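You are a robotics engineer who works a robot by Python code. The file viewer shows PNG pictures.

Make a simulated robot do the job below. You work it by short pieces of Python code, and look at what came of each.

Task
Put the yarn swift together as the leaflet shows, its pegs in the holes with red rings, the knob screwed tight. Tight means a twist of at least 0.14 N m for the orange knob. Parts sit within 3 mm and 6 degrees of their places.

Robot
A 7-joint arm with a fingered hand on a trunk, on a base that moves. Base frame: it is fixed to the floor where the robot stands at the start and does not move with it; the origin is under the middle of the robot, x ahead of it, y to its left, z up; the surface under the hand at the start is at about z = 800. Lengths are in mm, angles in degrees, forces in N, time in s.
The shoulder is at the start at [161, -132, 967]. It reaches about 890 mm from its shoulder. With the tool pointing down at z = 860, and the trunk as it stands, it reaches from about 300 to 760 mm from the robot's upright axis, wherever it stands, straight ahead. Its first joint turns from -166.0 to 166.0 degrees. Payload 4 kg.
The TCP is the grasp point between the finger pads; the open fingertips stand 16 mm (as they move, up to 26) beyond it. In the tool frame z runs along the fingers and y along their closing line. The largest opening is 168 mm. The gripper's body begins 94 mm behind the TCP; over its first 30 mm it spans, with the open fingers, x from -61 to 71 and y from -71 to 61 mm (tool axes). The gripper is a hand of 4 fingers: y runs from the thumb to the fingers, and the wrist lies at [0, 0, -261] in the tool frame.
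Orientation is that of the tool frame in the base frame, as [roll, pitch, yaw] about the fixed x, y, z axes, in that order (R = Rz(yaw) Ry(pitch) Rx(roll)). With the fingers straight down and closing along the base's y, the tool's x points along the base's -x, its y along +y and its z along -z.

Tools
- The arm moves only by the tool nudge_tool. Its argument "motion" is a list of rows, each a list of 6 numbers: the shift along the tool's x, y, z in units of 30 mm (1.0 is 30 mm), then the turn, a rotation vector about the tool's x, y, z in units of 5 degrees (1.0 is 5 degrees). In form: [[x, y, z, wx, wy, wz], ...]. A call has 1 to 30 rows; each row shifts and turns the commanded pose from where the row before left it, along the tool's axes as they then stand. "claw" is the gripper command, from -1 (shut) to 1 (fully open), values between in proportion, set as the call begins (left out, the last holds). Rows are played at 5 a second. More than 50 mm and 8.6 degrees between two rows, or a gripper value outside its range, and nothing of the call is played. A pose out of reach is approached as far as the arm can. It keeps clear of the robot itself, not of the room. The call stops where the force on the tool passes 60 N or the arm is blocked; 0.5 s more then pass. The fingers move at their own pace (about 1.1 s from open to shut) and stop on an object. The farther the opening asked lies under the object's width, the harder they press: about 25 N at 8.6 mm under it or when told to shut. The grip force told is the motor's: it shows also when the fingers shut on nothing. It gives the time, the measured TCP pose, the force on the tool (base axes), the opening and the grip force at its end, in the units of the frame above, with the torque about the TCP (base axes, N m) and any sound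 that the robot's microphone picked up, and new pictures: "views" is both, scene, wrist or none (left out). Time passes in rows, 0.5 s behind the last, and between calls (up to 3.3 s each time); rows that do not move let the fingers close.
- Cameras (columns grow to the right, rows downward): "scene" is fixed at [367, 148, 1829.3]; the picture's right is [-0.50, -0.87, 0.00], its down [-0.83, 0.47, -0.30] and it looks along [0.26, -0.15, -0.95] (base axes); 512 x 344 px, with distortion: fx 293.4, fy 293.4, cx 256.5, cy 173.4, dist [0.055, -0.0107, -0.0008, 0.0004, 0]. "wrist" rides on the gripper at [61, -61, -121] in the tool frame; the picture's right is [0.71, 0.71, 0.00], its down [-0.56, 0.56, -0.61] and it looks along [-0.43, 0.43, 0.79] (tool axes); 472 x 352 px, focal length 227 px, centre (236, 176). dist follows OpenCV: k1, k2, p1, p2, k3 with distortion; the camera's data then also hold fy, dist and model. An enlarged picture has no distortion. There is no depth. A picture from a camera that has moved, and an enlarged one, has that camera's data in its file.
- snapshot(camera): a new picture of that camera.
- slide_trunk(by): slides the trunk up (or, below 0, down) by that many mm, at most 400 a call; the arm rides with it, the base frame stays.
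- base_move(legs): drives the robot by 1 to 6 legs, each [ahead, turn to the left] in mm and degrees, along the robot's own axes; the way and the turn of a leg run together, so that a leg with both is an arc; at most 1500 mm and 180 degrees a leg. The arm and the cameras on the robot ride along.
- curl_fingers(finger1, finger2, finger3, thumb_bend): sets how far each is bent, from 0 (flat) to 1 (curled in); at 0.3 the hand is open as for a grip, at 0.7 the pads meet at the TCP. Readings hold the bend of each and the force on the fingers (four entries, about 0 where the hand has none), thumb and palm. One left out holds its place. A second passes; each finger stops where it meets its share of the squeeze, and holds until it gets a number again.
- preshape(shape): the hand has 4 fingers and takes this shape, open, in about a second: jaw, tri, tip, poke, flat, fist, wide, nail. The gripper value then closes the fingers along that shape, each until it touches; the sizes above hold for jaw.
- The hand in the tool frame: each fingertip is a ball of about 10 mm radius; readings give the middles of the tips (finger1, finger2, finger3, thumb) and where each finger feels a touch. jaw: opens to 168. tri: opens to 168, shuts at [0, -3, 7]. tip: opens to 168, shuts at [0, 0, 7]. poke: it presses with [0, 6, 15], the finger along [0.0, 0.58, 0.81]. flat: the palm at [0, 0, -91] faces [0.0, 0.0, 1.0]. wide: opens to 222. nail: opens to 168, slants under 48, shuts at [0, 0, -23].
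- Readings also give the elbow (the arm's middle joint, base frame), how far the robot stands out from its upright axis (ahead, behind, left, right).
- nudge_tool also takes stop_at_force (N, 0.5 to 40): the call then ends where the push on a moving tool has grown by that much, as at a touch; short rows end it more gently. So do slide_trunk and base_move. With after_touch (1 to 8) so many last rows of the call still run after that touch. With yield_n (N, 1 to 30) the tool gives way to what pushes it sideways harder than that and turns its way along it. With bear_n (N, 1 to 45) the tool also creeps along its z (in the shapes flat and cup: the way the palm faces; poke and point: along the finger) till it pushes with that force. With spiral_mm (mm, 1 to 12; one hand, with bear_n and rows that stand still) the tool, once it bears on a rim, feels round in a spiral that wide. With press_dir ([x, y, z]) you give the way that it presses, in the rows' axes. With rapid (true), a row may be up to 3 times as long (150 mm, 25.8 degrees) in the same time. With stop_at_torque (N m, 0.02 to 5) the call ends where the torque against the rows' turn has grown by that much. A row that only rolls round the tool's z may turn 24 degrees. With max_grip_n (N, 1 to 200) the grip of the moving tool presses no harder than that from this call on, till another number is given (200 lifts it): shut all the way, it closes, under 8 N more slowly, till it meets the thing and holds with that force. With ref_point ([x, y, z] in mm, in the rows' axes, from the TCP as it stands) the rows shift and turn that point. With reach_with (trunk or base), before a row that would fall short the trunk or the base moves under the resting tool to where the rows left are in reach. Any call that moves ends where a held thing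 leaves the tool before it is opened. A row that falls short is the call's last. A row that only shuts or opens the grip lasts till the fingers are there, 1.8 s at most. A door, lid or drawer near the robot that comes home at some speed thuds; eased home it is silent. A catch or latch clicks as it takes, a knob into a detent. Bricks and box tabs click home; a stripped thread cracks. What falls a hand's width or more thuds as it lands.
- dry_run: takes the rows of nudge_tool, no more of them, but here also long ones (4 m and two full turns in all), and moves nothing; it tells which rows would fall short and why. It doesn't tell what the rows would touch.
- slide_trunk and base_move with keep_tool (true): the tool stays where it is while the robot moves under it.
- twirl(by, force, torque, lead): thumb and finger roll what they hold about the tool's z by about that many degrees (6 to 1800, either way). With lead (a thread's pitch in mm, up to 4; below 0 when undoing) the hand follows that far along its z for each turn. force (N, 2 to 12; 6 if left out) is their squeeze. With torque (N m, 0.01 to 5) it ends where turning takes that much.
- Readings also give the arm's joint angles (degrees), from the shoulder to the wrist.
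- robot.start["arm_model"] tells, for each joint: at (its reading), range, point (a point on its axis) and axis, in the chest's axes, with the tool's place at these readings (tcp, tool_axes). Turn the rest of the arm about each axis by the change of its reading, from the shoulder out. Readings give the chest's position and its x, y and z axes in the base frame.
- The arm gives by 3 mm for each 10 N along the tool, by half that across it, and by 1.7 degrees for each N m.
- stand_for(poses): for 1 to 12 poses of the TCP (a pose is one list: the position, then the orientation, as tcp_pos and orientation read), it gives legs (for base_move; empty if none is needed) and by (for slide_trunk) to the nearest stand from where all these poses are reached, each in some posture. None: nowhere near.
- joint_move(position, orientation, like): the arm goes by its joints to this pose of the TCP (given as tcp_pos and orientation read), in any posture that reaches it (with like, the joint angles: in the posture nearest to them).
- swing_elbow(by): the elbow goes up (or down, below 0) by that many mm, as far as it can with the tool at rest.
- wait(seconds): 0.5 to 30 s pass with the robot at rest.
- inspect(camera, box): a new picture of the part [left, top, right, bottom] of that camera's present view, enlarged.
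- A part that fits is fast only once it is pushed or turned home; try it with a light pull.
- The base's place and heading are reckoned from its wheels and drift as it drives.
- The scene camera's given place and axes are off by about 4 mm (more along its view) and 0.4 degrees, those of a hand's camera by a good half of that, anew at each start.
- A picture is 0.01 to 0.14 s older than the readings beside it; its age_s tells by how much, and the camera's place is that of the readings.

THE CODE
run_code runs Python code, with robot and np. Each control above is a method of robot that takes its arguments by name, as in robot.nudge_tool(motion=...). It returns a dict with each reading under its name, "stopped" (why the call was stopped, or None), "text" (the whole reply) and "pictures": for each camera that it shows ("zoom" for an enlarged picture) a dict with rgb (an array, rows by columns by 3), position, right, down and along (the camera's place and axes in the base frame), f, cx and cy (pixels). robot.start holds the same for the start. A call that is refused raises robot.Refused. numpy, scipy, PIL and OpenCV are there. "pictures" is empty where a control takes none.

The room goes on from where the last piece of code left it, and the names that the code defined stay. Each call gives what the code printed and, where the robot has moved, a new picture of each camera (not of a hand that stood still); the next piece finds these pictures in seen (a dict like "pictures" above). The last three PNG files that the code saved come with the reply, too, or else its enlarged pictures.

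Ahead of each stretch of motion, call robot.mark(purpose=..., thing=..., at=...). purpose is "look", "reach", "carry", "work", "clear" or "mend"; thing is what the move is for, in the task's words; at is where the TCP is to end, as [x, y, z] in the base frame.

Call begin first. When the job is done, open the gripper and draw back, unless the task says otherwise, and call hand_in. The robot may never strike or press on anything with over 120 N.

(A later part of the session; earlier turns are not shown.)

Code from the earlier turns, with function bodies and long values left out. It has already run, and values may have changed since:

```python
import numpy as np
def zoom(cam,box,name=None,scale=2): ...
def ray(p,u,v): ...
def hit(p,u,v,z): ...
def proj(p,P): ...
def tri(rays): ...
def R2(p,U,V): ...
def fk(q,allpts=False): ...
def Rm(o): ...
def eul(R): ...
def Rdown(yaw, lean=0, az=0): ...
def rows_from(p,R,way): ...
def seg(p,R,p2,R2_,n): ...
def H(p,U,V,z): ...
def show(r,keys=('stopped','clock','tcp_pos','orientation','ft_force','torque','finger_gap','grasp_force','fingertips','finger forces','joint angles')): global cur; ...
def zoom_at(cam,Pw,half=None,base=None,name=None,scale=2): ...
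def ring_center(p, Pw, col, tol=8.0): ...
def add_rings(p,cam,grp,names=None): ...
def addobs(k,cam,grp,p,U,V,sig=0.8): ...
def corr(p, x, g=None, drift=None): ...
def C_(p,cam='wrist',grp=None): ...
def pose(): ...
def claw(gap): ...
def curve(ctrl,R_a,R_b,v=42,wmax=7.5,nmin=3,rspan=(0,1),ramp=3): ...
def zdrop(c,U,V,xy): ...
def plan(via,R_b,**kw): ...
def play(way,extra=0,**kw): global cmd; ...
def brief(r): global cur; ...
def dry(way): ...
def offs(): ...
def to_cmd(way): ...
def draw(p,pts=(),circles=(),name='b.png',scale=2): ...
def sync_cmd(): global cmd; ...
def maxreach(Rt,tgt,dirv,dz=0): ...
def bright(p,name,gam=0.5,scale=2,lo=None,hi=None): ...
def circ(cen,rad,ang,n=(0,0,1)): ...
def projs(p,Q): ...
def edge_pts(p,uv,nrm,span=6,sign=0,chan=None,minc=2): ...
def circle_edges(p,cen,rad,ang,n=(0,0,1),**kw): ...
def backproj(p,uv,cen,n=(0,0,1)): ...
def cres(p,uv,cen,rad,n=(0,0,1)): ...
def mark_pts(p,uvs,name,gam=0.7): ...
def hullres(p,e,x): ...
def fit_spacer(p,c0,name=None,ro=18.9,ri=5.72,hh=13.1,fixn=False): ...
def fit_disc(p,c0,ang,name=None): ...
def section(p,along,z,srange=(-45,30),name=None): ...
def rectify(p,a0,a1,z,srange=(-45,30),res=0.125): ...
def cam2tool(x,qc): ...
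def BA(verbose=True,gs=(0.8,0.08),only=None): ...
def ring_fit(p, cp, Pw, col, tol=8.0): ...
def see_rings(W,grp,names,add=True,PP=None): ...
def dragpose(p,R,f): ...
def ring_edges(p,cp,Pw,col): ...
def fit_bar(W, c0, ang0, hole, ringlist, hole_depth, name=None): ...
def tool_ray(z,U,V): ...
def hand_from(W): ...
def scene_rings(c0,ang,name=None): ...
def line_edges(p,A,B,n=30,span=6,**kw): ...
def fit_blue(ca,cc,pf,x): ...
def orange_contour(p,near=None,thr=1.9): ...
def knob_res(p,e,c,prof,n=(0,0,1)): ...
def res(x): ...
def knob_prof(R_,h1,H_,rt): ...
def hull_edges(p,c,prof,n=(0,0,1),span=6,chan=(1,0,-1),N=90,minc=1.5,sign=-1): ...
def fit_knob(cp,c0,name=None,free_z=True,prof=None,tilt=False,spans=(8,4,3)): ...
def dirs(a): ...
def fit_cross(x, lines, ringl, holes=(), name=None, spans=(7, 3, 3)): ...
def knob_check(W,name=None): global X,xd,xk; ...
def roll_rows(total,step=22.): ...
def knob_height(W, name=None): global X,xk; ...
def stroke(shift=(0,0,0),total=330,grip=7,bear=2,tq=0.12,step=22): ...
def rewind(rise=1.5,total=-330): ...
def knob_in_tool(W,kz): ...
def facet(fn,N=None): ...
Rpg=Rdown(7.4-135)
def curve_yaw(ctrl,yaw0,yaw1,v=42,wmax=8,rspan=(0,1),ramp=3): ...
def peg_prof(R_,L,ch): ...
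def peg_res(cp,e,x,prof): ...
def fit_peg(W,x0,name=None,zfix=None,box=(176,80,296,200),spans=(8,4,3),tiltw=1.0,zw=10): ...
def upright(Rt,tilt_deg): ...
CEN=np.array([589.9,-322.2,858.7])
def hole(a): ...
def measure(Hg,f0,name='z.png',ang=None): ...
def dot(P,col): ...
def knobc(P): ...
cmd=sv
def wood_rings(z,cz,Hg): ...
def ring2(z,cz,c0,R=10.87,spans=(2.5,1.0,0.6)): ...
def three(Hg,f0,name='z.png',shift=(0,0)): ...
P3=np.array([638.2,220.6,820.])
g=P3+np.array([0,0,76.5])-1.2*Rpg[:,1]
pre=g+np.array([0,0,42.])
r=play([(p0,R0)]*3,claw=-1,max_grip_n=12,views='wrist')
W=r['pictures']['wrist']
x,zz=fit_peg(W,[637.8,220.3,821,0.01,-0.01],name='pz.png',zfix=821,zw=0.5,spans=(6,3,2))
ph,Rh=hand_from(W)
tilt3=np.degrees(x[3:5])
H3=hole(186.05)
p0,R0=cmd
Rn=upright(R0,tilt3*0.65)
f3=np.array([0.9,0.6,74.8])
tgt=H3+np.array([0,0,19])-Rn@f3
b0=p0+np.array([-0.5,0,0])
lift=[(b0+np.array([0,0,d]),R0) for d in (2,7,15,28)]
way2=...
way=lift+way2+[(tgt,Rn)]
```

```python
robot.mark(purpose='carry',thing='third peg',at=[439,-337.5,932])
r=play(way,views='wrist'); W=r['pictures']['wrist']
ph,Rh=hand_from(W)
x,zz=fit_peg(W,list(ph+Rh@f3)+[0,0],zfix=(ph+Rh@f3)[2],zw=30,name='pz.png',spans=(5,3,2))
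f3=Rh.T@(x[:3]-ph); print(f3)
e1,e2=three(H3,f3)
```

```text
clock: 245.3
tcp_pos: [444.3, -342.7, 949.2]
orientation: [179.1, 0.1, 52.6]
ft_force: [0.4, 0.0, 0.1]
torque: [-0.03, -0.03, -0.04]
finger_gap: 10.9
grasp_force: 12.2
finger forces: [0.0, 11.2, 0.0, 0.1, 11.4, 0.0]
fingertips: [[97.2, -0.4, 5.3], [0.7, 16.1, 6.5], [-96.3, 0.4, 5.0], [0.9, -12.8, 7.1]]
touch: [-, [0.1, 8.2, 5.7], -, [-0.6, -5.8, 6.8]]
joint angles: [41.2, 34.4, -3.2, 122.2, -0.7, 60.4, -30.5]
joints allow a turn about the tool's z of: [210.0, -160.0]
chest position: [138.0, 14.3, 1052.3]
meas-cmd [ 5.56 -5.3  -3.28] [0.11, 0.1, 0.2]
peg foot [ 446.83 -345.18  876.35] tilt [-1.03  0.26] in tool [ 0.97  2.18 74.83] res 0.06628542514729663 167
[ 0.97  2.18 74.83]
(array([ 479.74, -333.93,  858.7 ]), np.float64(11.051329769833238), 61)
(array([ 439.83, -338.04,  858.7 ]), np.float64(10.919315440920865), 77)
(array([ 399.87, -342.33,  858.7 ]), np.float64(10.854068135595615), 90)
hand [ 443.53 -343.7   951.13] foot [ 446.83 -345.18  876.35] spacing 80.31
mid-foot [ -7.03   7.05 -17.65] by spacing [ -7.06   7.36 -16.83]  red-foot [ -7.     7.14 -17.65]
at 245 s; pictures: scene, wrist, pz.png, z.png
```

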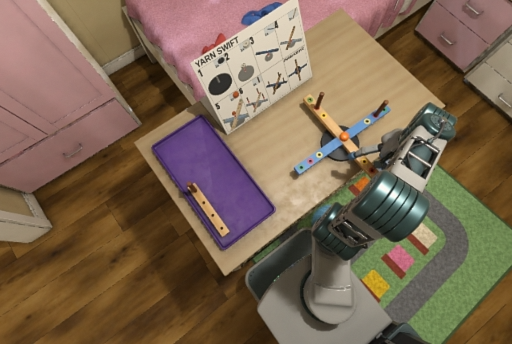

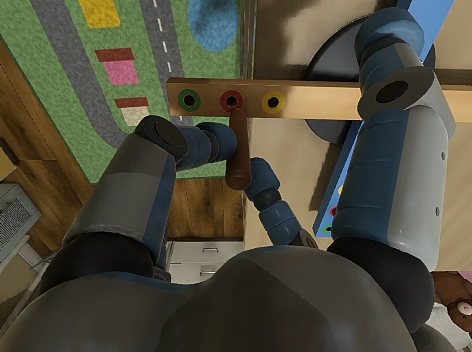

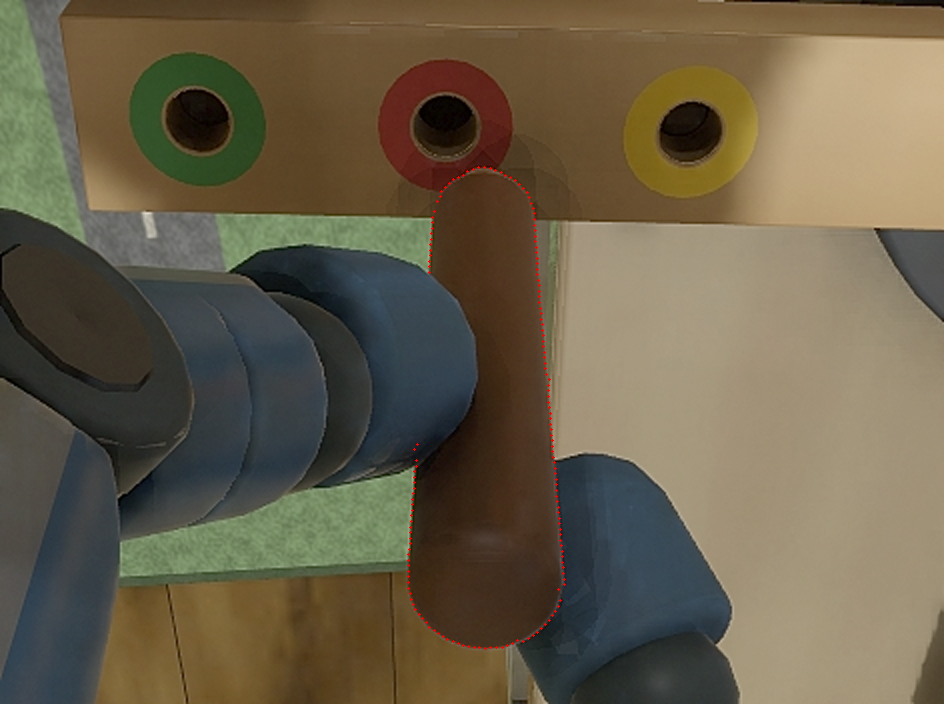

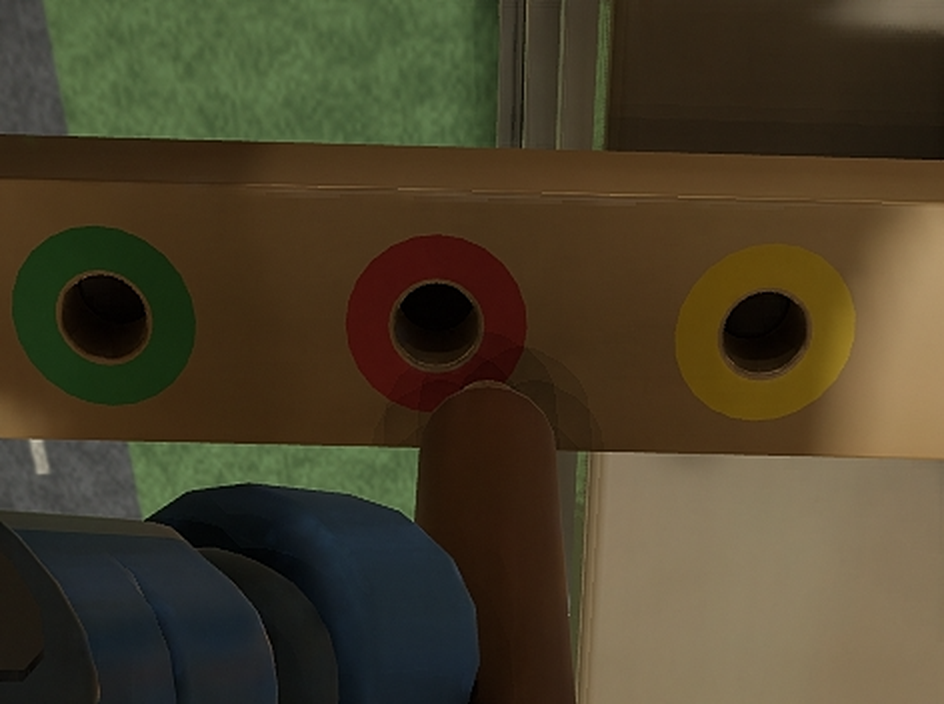

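```python
print('my cmd',cmd[0],eul(cmd[1]))
sync_cmd()
print(r['text'])
```

```text
my cmd [ 438.74 -337.4   952.48] [178.96   0.13  52.4 ]
cmd [ 438.34 -337.97  952.64] [178.94   0.13  52.37] meas-cmd [ 5.96 -4.73 -3.44] [0.12, 0.11, 0.23]
clock: 245.3
tcp_pos: [444.3, -342.7, 949.2]
orientation: [179.1, 0.1, 52.6]
ft_force: [0.4, 0.0, 0.1]
torque: [-0.03, -0.03, -0.04]
finger_gap: 10.9
grasp_force: 12.2
shape: tip
bend: [0.28, 0.67, 0.27, 0.68]
finger forces: [0.0, 11.2, 0.0, 0.1, 11.4, 0.0]
fingertips: [[97.2, -0.4, 5.3], [0.7, 16.1, 6.5], [-96.3, 0.4, 5.0], [0.9, -12.8, 7.1]]
touch: [-, [0.1, 8.2, 5.7], -, [-0.6, -5.8, 6.8]]
joint angles: [41.2, 34.4, -3.2, 122.2, -0.7, 60.4, -30.5]
elbow: [347.8, -94.1, 1310.8]
joints allow a turn about the tool's z of: [210.0, -160.0]
trunk travel left (down, up): [-532.0, 58.0]
robot x, y, heading: [141.9, 10.5, 7.0]
stands out: [341.0, 259.0, 268.0, 472.0]
chest position: [138.0, 14.3, 1052.3]
chest axes: [[0.9925, 0.1223, 0.0024], [-0.1223, 0.9925, -0.0037], [-0.0029, 0.0034, 1.0]]
at 245 s; pictures: scene, wrist
```

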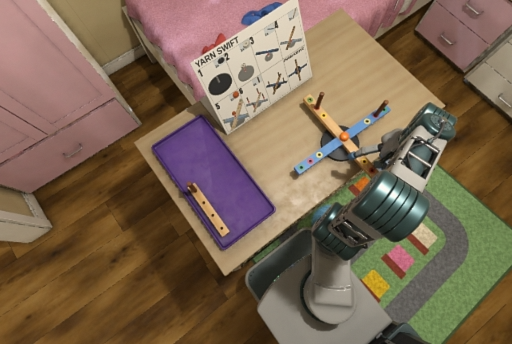

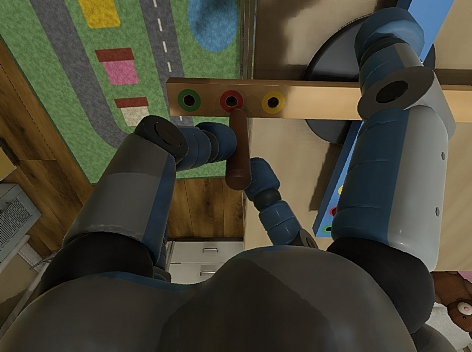

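```python
p0,R0=cmd
p1=np.array([436.7,-336.3,948.5])
way=[(p0+(p1-p0)*np.array([a,a,b]),R0) for a,b in ((0.6,0.2),(1,0.6),(1,1),(1,1))]
r=play(way,views='wrist',stop_at_force=3); W=r['pictures']['wrist']
e1,e2=three(H3,f3,shift=(-0.8,0))
z2=zoom('wrist',(216,92,256,122),'z2.png')
```

```text
clock: 247.4
tcp_pos: [437.1, -336.6, 948.1]
orientation: [178.9, 0.1, 52.6]
ft_force: [0.2, -0.5, -1.0]
torque: [-0.01, -0.04, -0.01]
finger_gap: 10.9
grasp_force: 11.5
finger forces: [0.1, 11.3, 0.1, 0.0, 11.3, 0.1]
fingertips: [[97.2, -0.4, 5.3], [0.7, 16.1, 6.5], [-96.3, 0.4, 5.0], [0.9, -12.8, 7.1]]
touch: [-, [0.2, 9.5, 6.3], -, [0.4, -6.3, 7.1]]
joint angles: [41.2, 35.6, -6.0, 125.2, -1.0, 59.8, -31.5]
joints allow a turn about the tool's z of: [210.0, -160.0]
chest position: [139.9, 11.1, 1052.1]
meas-cmd [ 0.4 -0.3 -0.4] [0.0, -0.05, 0.23]
(array([ 478.89, -334.02,  858.7 ]), np.float64(10.945468702028968), 77)
(array([ 439.4 , -338.14,  858.7 ]), np.float64(10.822811347250656), 64)
(array([ 399.79, -342.39,  858.7 ]), np.float64(10.757127523200595), 90)
hand [ 437.05 -338.5   947.01] foot [ 440.39 -340.05  872.23] spacing 79.54
mid-foot [ -1.05   1.84 -13.53] by spacing [ -0.96   1.34 -14.75]  red-foot [ -0.99   1.9  -13.53]
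at 247 s; pictures: scene, wrist, z.png, z2.png
```

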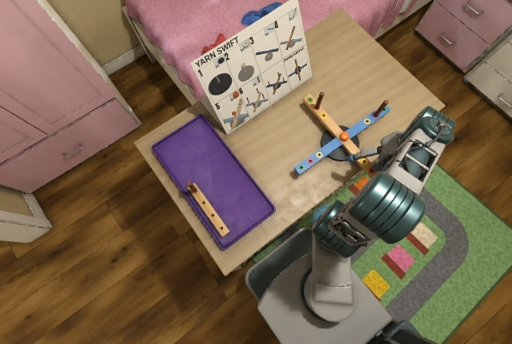

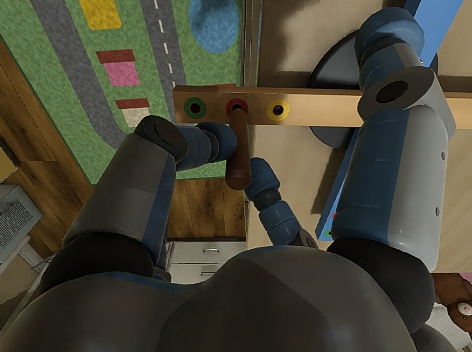

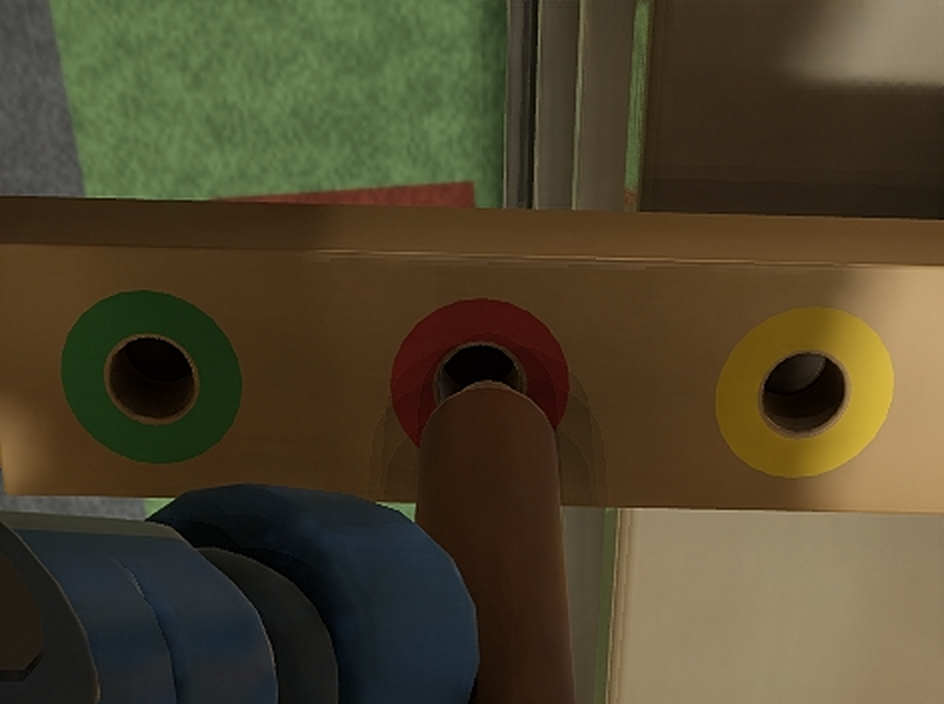

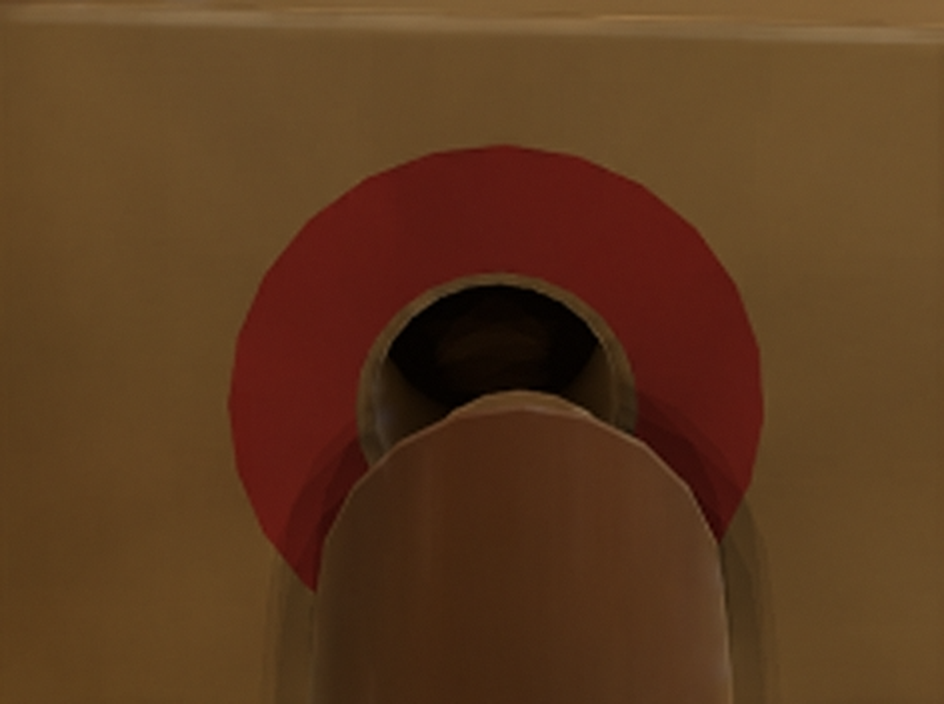

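```python
p0,R0=cmd
p1=p0+np.array([-0.9,1.2,-3.8])
way=[(p0+(p1-p0)*np.array([a,a,b]),R0) for a,b in ((0.8,0.4),(1,0.8),(1,1))]
r=play(way,views='wrist',stop_at_force=3); W=r['pictures']['wrist']
e1,e2=three(H3,f3,shift=(-0.8,0))
z2=zoom('wrist',(216,92,256,122),'z2.png')
```

```text
clock: 248.2
tcp_pos: [437.1, -334.2, 944.9]
orientation: [178.9, 0.1, 52.6]
ft_force: [-0.3, -0.8, 0.9]
torque: [0.03, 0.01, 0.01]
finger_gap: 10.9
grasp_force: 12.0
finger forces: [0.0, 11.3, 0.0, 0.1, 11.4, 0.0]
fingertips: [[97.2, -0.4, 5.3], [0.7, 16.1, 6.5], [-96.3, 0.4, 5.0], [0.9, -12.8, 7.1]]
touch: [-, [-0.8, 9.2, 6.4], -, [-0.6, -6.1, 6.8]]
joint angles: [41.0, 35.7, -6.2, 126.1, -0.9, 59.1, -31.5]
joints allow a turn about the tool's z of: [210.0, -160.0]
chest position: [139.9, 11.2, 1052.1]
meas-cmd [1.3 0.9 0.2] [0.0, -0.05, 0.23]
(array([ 479.34, -333.37,  858.7 ]), np.float64(11.054482801744319), 75)
(array([ 439.51, -337.5 ,  858.7 ]), np.float64(10.91096765306256), 61)
(array([ 399.56, -341.72,  858.7 ]), np.float64(10.846471065497195), 90)
hand [ 436.51 -334.76  945.32] foot [ 439.88 -336.39  870.54] spacing 80.21
mid-foot [ -0.43  -1.15 -11.84] by spacing [ -0.47  -0.92 -11.3 ]  red-foot [ -0.37  -1.11 -11.84]
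at 248 s; pictures: scene, wrist, z.png, z2.png
```

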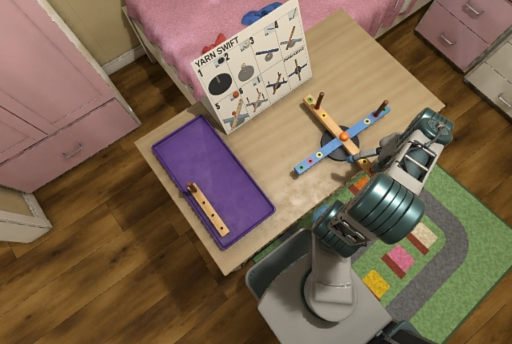

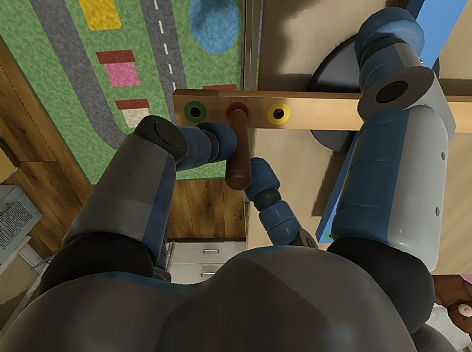

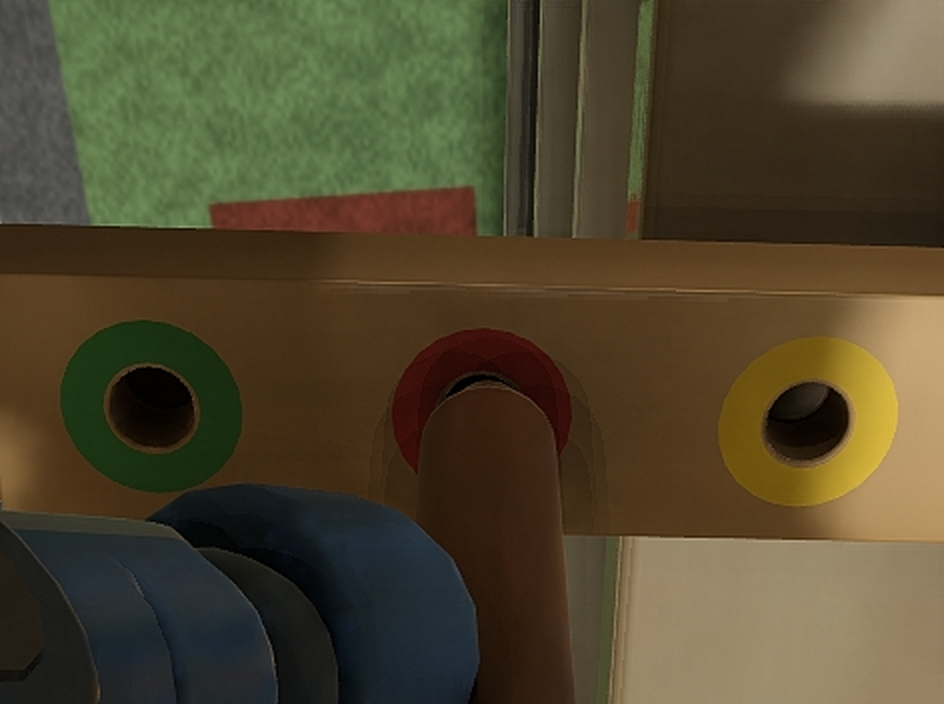

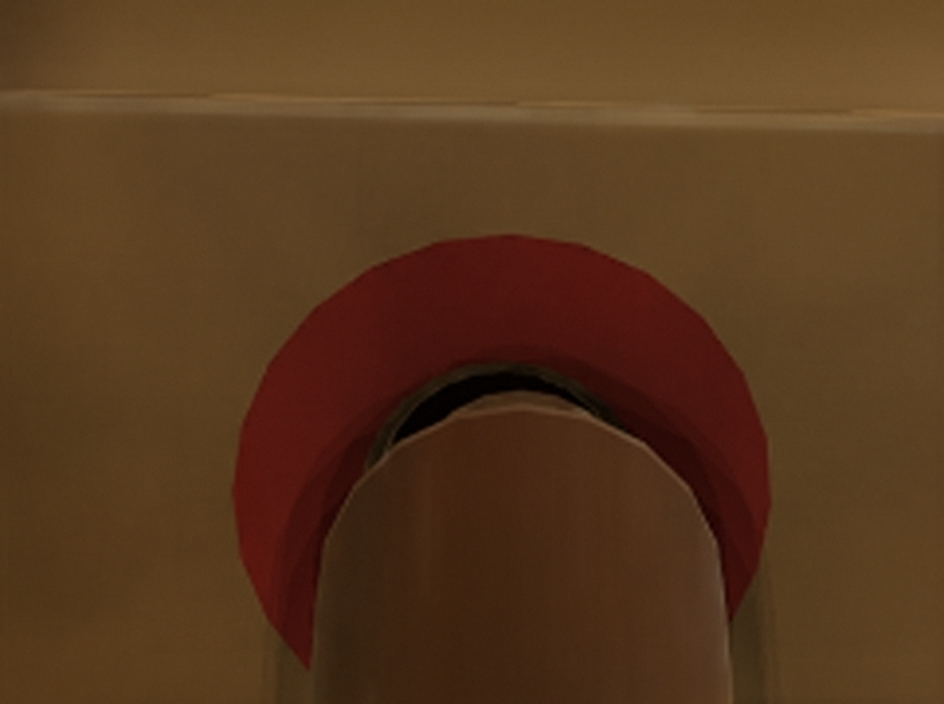

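```python
robot.mark(purpose='work',thing='third peg',at=[435.5,-335.5,927])
p0,R0=cmd
p1=p0+np.array([-0.5,-0.4,0])
way=[(p1+np.array([0,0,-d]),R0) for d in (0.3,1.5,3.5,6,9,12,14.5,16.5,18,19.5,21)]
r=play(way,views='wrist',stop_at_force=4); W=r['pictures']['wrist']
print(r['stopped'])
z=zoom('wrist',(176,70,296,140),'z.png')
z2=zoom('wrist',(216,95,256,125),'z2.png')
```

```text
clock: 251.0
tcp_pos: [436.4, -334.4, 929.0]
orientation: [178.9, 0.1, 52.6]
ft_force: [1.0, -0.5, 0.8]
torque: [0.03, -0.02, -0.02]
finger_gap: 11.9
grasp_force: 11.7
finger forces: [0.0, 12.9, 0.1, 0.1, 12.7, 0.0]
fingertips: [[97.2, -0.4, 5.3], [0.7, 16.1, 6.5], [-96.3, 0.4, 5.0], [-0.6, -12.9, 5.7]]
touch: [-, [0.0, 9.3, 5.5], -, [-0.7, -5.9, 6.6]]
joint angles: [41.2, 35.8, -4.6, 127.9, -0.9, 55.7, -31.9]
joints allow a turn about the tool's z of: [210.0, -160.0]
chest position: [139.9, 11.2, 1052.0]
stopped in row 11: the force on the tool changed by as much as was asked; the commanded pose now lies on the row's line, as far along as the tool got
meas-cmd [0. 0. 0.] [0.0, 0.0, 0.0]
stopped in row 11: the force on the tool changed by as much as was asked; the commanded pose now lies on the row's line, as far along as the tool got
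at 251 s; pictures: scene, wrist, z.png, z2.png
```

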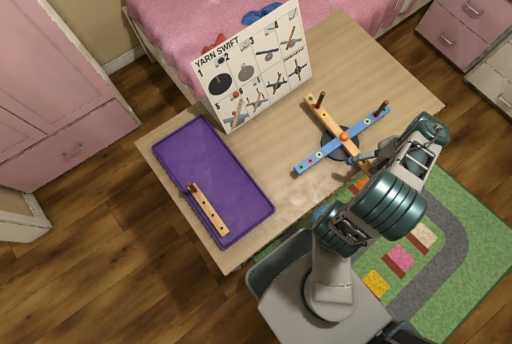

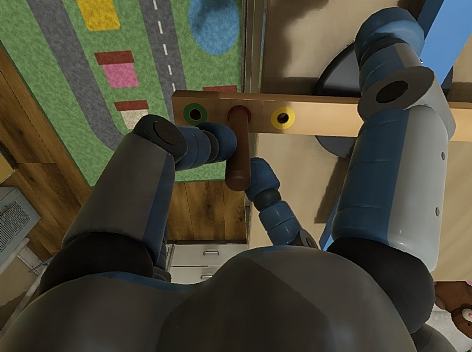

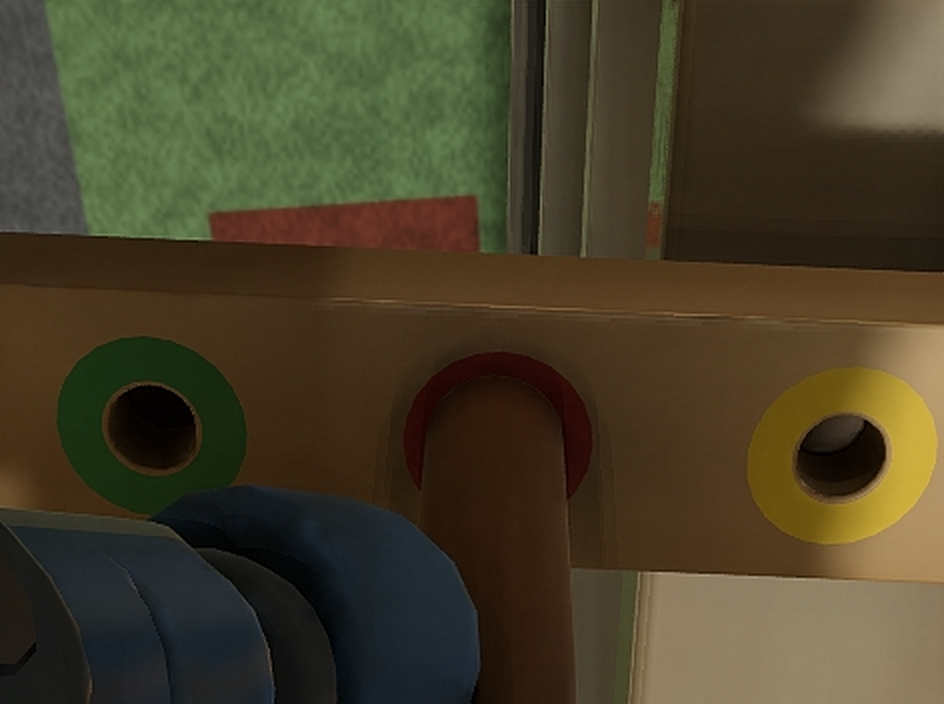

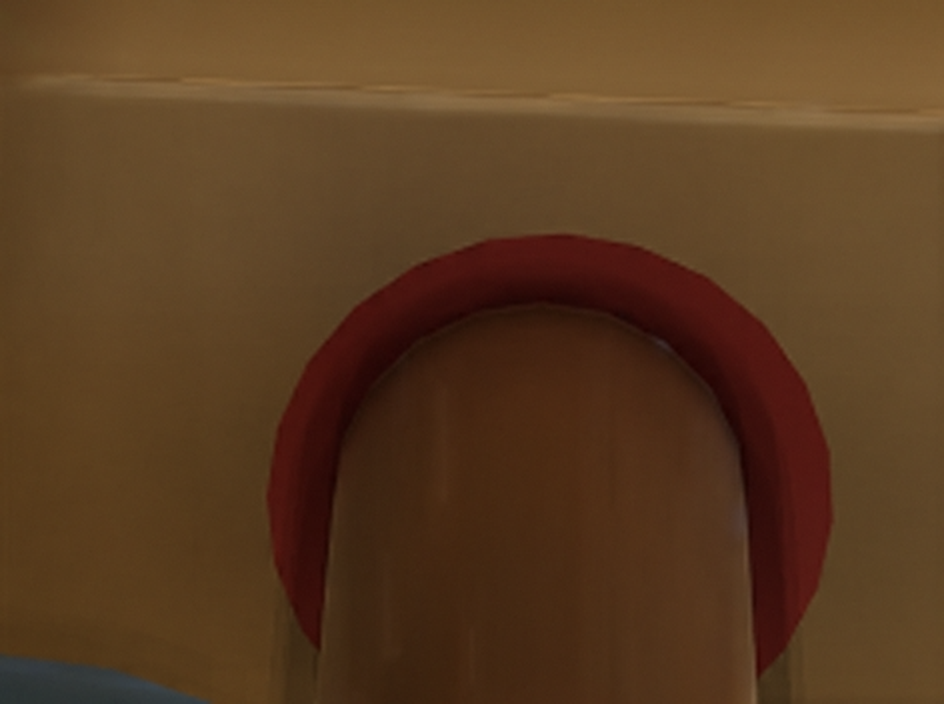

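```python
sync_cmd()
p0,R0=cmd
robot.mark(purpose='clear',thing='third peg',at=[436,-335,978])
way=[(p0+np.array([0,0,d]),R0) for d in (0.5,2,4,10,20,32,43,49)]
r=play(way,claw=claw(36),views='wrist'); W=r['pictures']['wrist']
z=zoom('wrist',(176,55,296,165),'z.png')
```

```text
cmd [ 435.47 -335.02  929.75] [178.95   0.12  52.39] meas-cmd [ 0.93  0.62 -0.75] [-0.01, -0.05, 0.21]
clock: 253.6
tcp_pos: [437.1, -334.2, 977.9]
orientation: [178.9, 0.1, 52.6]
ft_force: [-0.8, 0.4, -0.5]
torque: [0.01, 0.01, 0.02]
finger_gap: 36.9
grasp_force: 0.0
finger forces: [0.0, 0.1, 0.0, 0.1, 0.0, 0.0]
fingertips: [[124.0, -0.5, -11.9], [-0.7, 27.2, 6.0], [-124.9, -0.7, -13.2], [0.3, -26.7, 7.2]]
joint angles: [41.2, 35.4, -8.9, 121.8, -1.1, 66.1, -31.2]
joints allow a turn about the tool's z of: [210.0, -160.0]
chest position: [139.9, 11.2, 1052.1]
meas-cmd [ 1.63  0.82 -0.85] [-0.01, -0.05, 0.21]
at 254 s; pictures: scene, wrist, z.png
```

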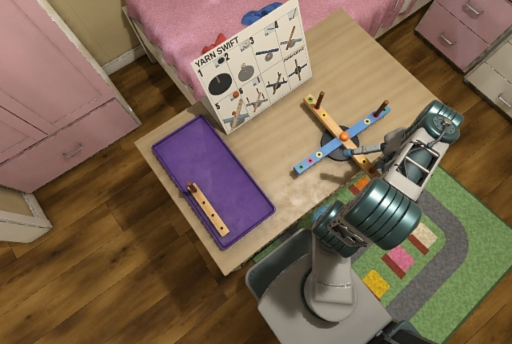

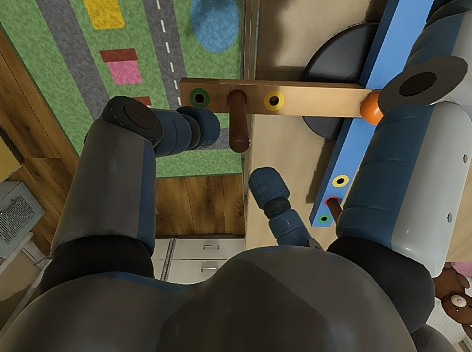

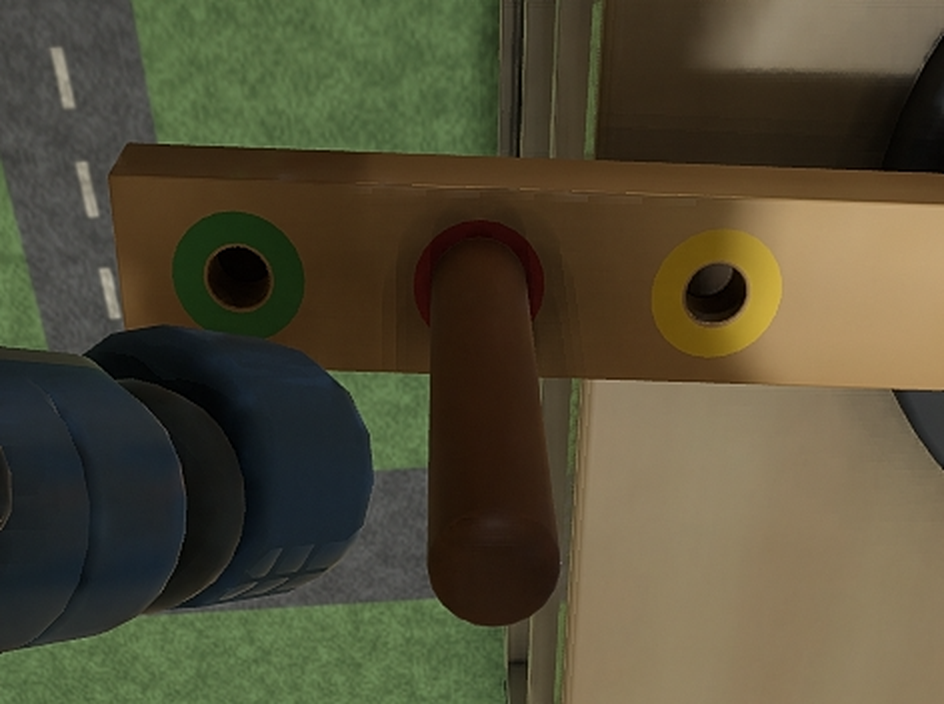

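```python
P4=np.array([692.5,227.3,820.])
g=P4+np.array([0,0,76.5])-1.0*Rpg[:,1]
pre=g+np.array([0,0,43.])
robot.mark(purpose='reach',thing='fourth peg',at=[float(v) for v in g])
p0,R0=cmd
way=plan([p0+np.array([4,10,25.]),np.array([590,0,1000.]),np.array([pre[0]-3,pre[1]-6,990.]),pre],Rpg)
print(len(way),way[0][0],way[1][0],way[-3][0],way[-2][0])
r=play(way,views='both'); W=r['pictures']['wrist']
x,zz=fit_peg(W,[692.5,227.3,821,0,0],name='pz.png',zfix=821,zw=1,box=(186,65,286,175))
print(hand_from(W)[0])
zs=zoom('scene',(280,80,420,200),'zs.png')
try: print(scene_rings(CEN,5.5))
except Exception as e: print(e)
```

```text
18 [ 439.27 -326.52  984.04] [ 449.33 -304.48  988.61] [683.11 208.94 959.62] [690.38 225.04 947.  ]
clock: 258.2
tcp_pos: [692.3, 224.0, 939.1]
orientation: [-180.0, 0.2, 52.3]
ft_force: [-0.2, -0.1, 0.2]
torque: [-0.03, -0.01, 0.02]
finger_gap: 36.9
grasp_force: 0.0
finger forces: [0.0, 0.0, 0.1, 0.0, 0.0, 0.0]
fingertips: [[124.0, -0.5, -11.9], [-0.7, 27.2, 6.0], [-124.9, -0.7, -13.2], [0.3, -26.7, 7.2]]
joint angles: [-25.8, 17.6, 16.5, 100.4, -1.8, 63.6, 54.7]
joints allow a turn about the tool's z of: [120.0, -240.0]
chest position: [128.7, 22.6, 1052.5]
meas-cmd [ 0.59 -3.91 -0.4 ] [-0.16, 0.12, -0.1]
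peg foot [691.96 226.3  822.37] tilt [ 0.11 -0.21] in tool [  1.78  -2.4  118.26] res 0.030276604891246173 199
[692.78 223.62 940.64]
scene: centre [ 590.36 -321.51  858.7 ] heading 5.52 scale 1.0003 [ 190  110 -190 -110]
[[   1.      0.1    -0.  ]
 [ 590.36 -321.51  858.7 ]]
at 258 s; pictures: scene, wrist, pz.png, zs.png
```

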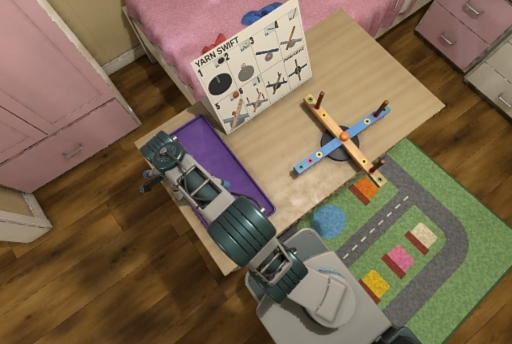

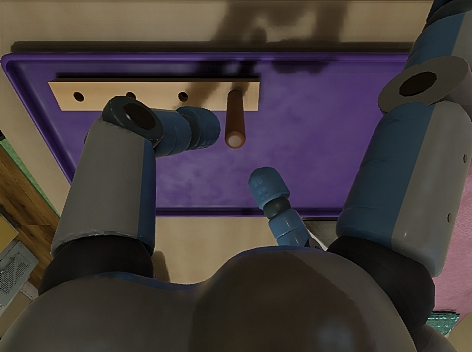

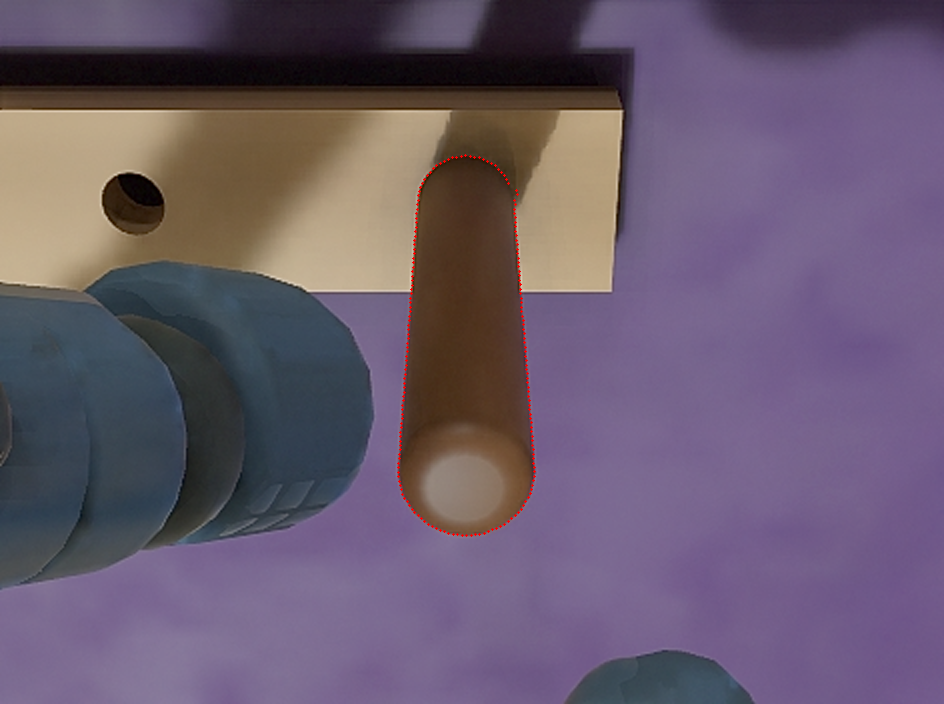

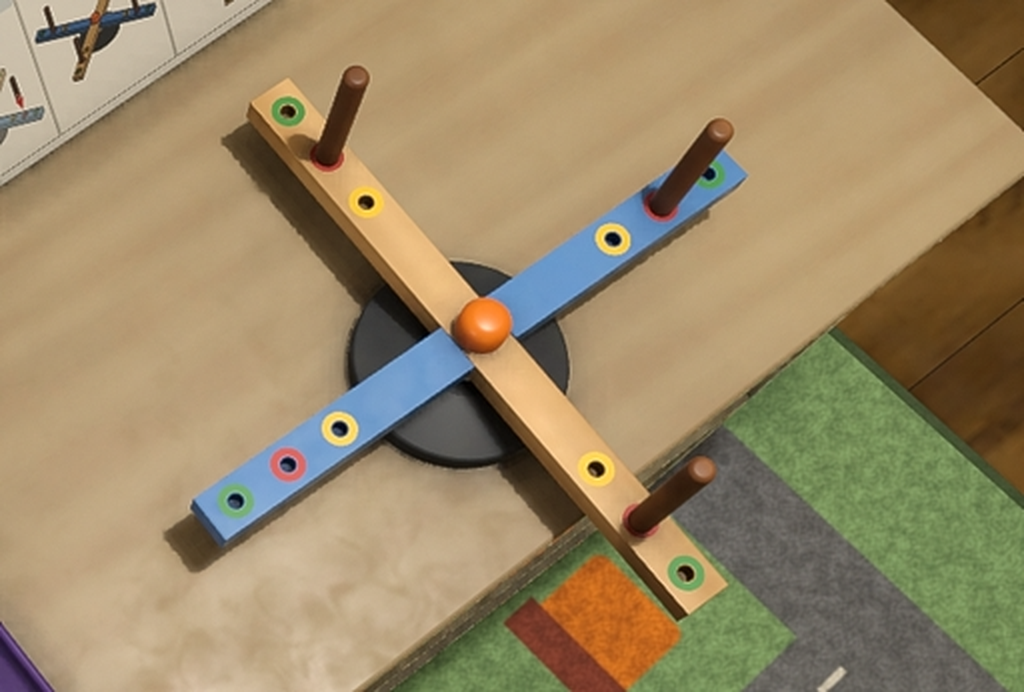

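```python
p0,R0=cmd
p1=np.array([691.2,227.1,896.5])
way=[(p0+(p1-p0)*a,R0) for a in (0.1,0.35,0.65,0.88,1.0)]
r=play(way,views='wrist'); W=r['pictures']['wrist']
x,zz=fit_peg(W,[691.8,226.5,821,0,0],name='pz.png',zfix=821,zw=0.3)
print(hand_from(W)[0])
czs=C_(zs,'scene')
for k in (110,150,190):
    print(ring2(zs,czs,CEN+k*np.array([np.cos(np.radians(95.9)),np.sin(np.radians(95.9)),0]),spans=(3,1.5,1.2)))
```

```text
clock: 259.6
tcp_pos: [692.4, 226.8, 897.4]
orientation: [-180.0, 0.2, 52.3]
ft_force: [0.7, 0.1, 0.1]
torque: [0.03, -0.04, -0.01]
finger_gap: 36.9
grasp_force: 0.0
finger forces: [0.0, 0.0, 0.0, 0.1, 0.0, 0.1]
fingertips: [[124.0, -0.5, -11.9], [-0.7, 27.2, 6.0], [-124.9, -0.7, -13.2], [0.3, -26.7, 7.2]]
joint angles: [-26.2, 17.7, 20.1, 104.4, -1.4, 55.9, 54.5]
joints allow a turn about the tool's z of: [120.0, -240.0]
chest position: [128.7, 22.6, 1052.5]
meas-cmd [ 1.2 -0.3  0.9] [-0.16, 0.12, -0.1]
peg foot [692.47 227.9  820.92] tilt [ 0.11 -0.26] in tool [ 1.3  -0.93 75.26] res 0.029191283493073428 199
[692.42 226.46 896.19]
(array([ 580.  , -212.02,  858.7 ]), np.float64(11.293410426954782), 26)
(array([ 576.02, -171.98,  858.7 ]), np.float64(10.507346212353657), 41)
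(array([ 572.23, -132.37,  858.7 ]), np.float64(10.405057681635284), 46)
at 260 s; pictures: scene, wrist, pz.png
```

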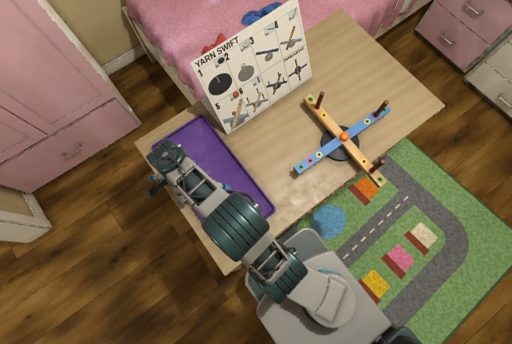

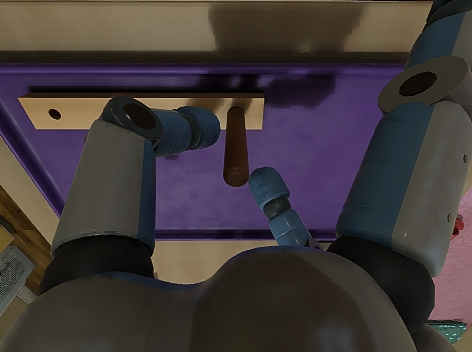

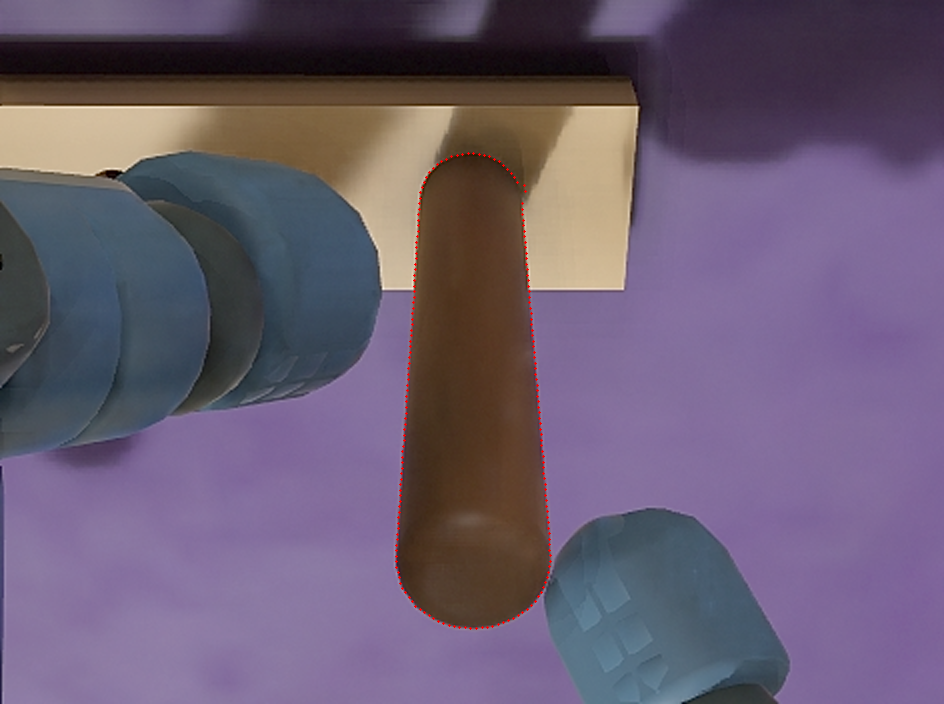

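```python
p0,R0=cmd
p1=p0+np.array([-0.1,1.7,0])
r=play([(p1,R0)]*4,claw=-1,max_grip_n=12,views='wrist'); W=r['pictures']['wrist']
x,zz=fit_peg(W,list(hand_from(W)[0]+np.array([0.3,0,-75]))+[0.01,-0.01],name='pz.png',zfix=821,zw=0.5,spans=(7,3,2))
ph,Rh=hand_from(W); f4=Rh.T@(x[:3]-ph); tilt4=np.degrees(x[3:5]); print(f4,tilt4)
```

```text
clock: 260.8
tcp_pos: [692.2, 229.1, 898.9]
orientation: [179.9, 0.1, 52.3]
ft_force: [-1.4, 0.1, 0.4]
mean force: [-0.11, -0.21, 0.38]
torque: [-0.01, -0.01, 0.05]
finger_gap: 11.3
grasp_force: 11.2
finger forces: [0.1, 1.3, 0.0, 0.0, 1.4, 0.0]
fingertips: [[124.0, -0.5, -11.9], [0.4, 17.7, 7.1], [-124.9, -0.7, -13.2], [0.1, -13.9, 7.1]]
touch: [-, [0.0, 10.8, 6.8], -, [-0.6, -6.0, 7.8]]
joint angles: [-26.4, 17.6, 20.1, 104.3, -1.5, 56.1, 54.7]
joints allow a turn about the tool's z of: [120.0, -240.0]
chest position: [128.6, 22.6, 1052.5]
meas-cmd [1.1 0.3 2.4] [-0.14, -0.02, -0.1]
peg foot [693.4  227.34 821.66] tilt [ 0.85 -0.99] in tool [-0.4   0.73 76.04] res 0.03163394261610408 165
[-0.4   0.73 76.04] [ 0.85 -0.99]
at 261 s; pictures: scene, wrist, pz.png
```

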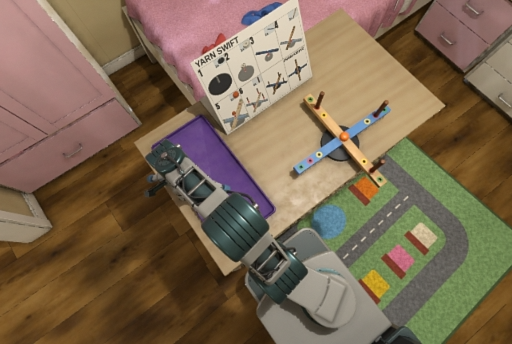

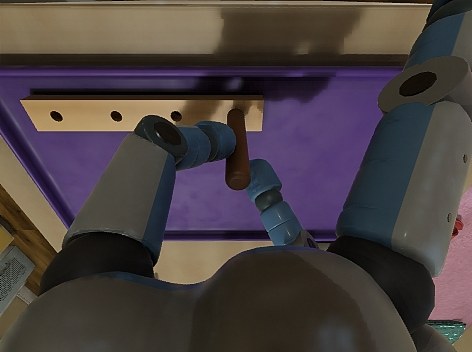

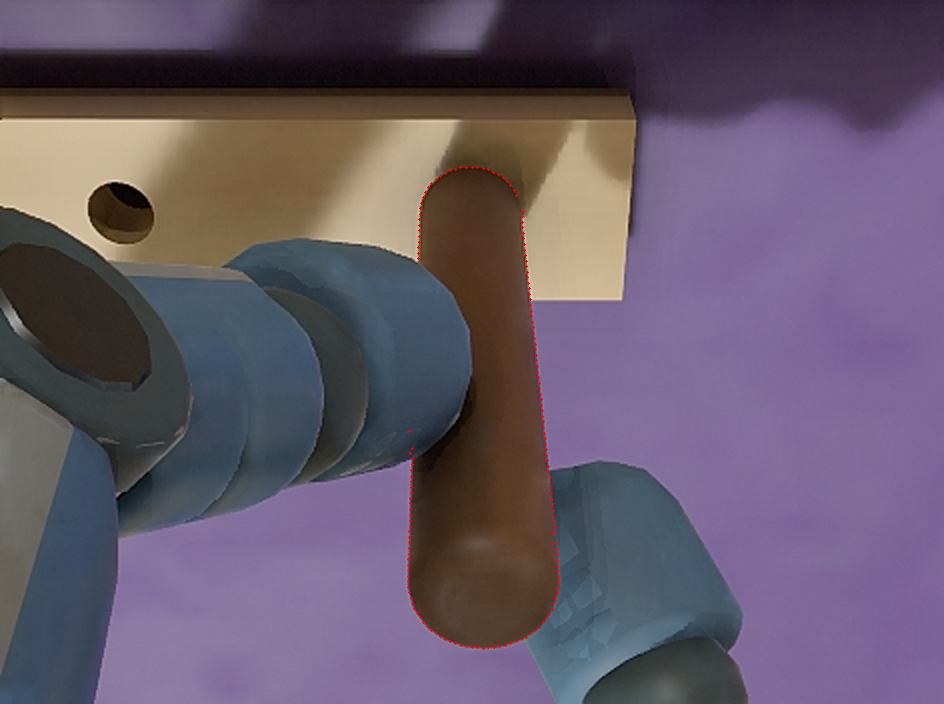

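```python
p0,R0=cmd
r=play([(p0,R0)]*2)
ff=r['finger forces'] if 'finger forces' in r else None
print([k for k in r.keys()])
H4=np.array([575.7,-172.6,858.7])
Rn=upright(R0,tilt4*0.5)
f4=np.array([0.2,1.6,75.6])
tgt=H4+np.array([0,0,20])-Rn@f4
lift=[(p0+np.array([0,0,d]),R0) for d in (2,7,15,28)]
way2=curve([lift[-1][0],lift[-1][0]+np.array([0,0,70.]),np.array([640,50,1000.]),np.array([tgt[0]+4,tgt[1]+14,1005.]),tgt+np.array([0,0,3.])],R0,Rn,ramp=2)
way=lift+way2+[(tgt,Rn)]
for p,_ in way: print(p)
d=dry(way)
```

```text
clock: 261.7
tcp_pos: [692.3, 229.1, 898.4]
orientation: [179.9, 0.1, 52.3]
ft_force: [1.4, -0.3, -0.2]
mean force: [0.18, -0.01, 0.12]
torque: [0.02, 0.01, 0.01]
finger_gap: 14.7
grasp_force: 12.8
finger forces: [0.0, 10.0, 0.0, 0.0, 9.9, 0.1]
fingertips: [[106.8, 0.4, 1.3], [0.2, 16.1, 6.1], [-107.1, 0.3, 1.7], [0.3, -12.8, 5.5]]
touch: [-, [0.0, 10.0, 5.5], -, [0.3, -5.5, 6.4]]
joint angles: [-26.4, 17.6, 20.1, 104.3, -1.5, 56.0, 54.7]
joints allow a turn about the tool's z of: [120.0, -240.0]
chest position: [128.7, 22.7, 1052.5]
meas-cmd [1.2 0.3 1.9] [-0.14, -0.02, -0.1]
['stopped', 'text', 'clock', 'tcp_pos', 'orientation', 'ft_force', 'mean force', 'torque', 'finger_gap', 'grasp_force', 'shape', 'bend', 'finger forces', 'fingertips', 'touch', 'joint angles', 'elbow', "joints allow a turn about the tool's z of", 'trunk travel left (down, up)', 'robot x, y, heading', 'stands out', 'chest position', 'chest axes', 'pictures']
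[691.1 228.8 898.5]
[691.1 228.8 903.5]
[691.1 228.8 911.5]
[691.1 228.8 924.5]
[690.07 225.2  939.71]
[682.74 199.73 962.65]
[672.4  164.03 975.98]
[661.59 126.83 983.9 ]
[650.59  89.16 988.9 ]
[639.51  51.31 991.91]
[628.36  13.38 993.35]
[617.18 -24.56 993.3 ]
[605.98 -62.46 991.62]
[ 594.8  -100.2   987.77]
[ 583.76 -137.37  980.12]
[ 575.65 -164.68  966.86]
[ 573.75 -171.13  957.28]
[ 573.75 -171.13  954.28]
18 every row is in reach
fingertips at the last pose, as now bent (base frame): [[639.0, -86.0, 953.0], [586.0, -181.0, 948.0], [509.0, -255.0, 953.0], [563.0, -163.0, 948.0]]
at 262 s; pictures: scene, wrist
```

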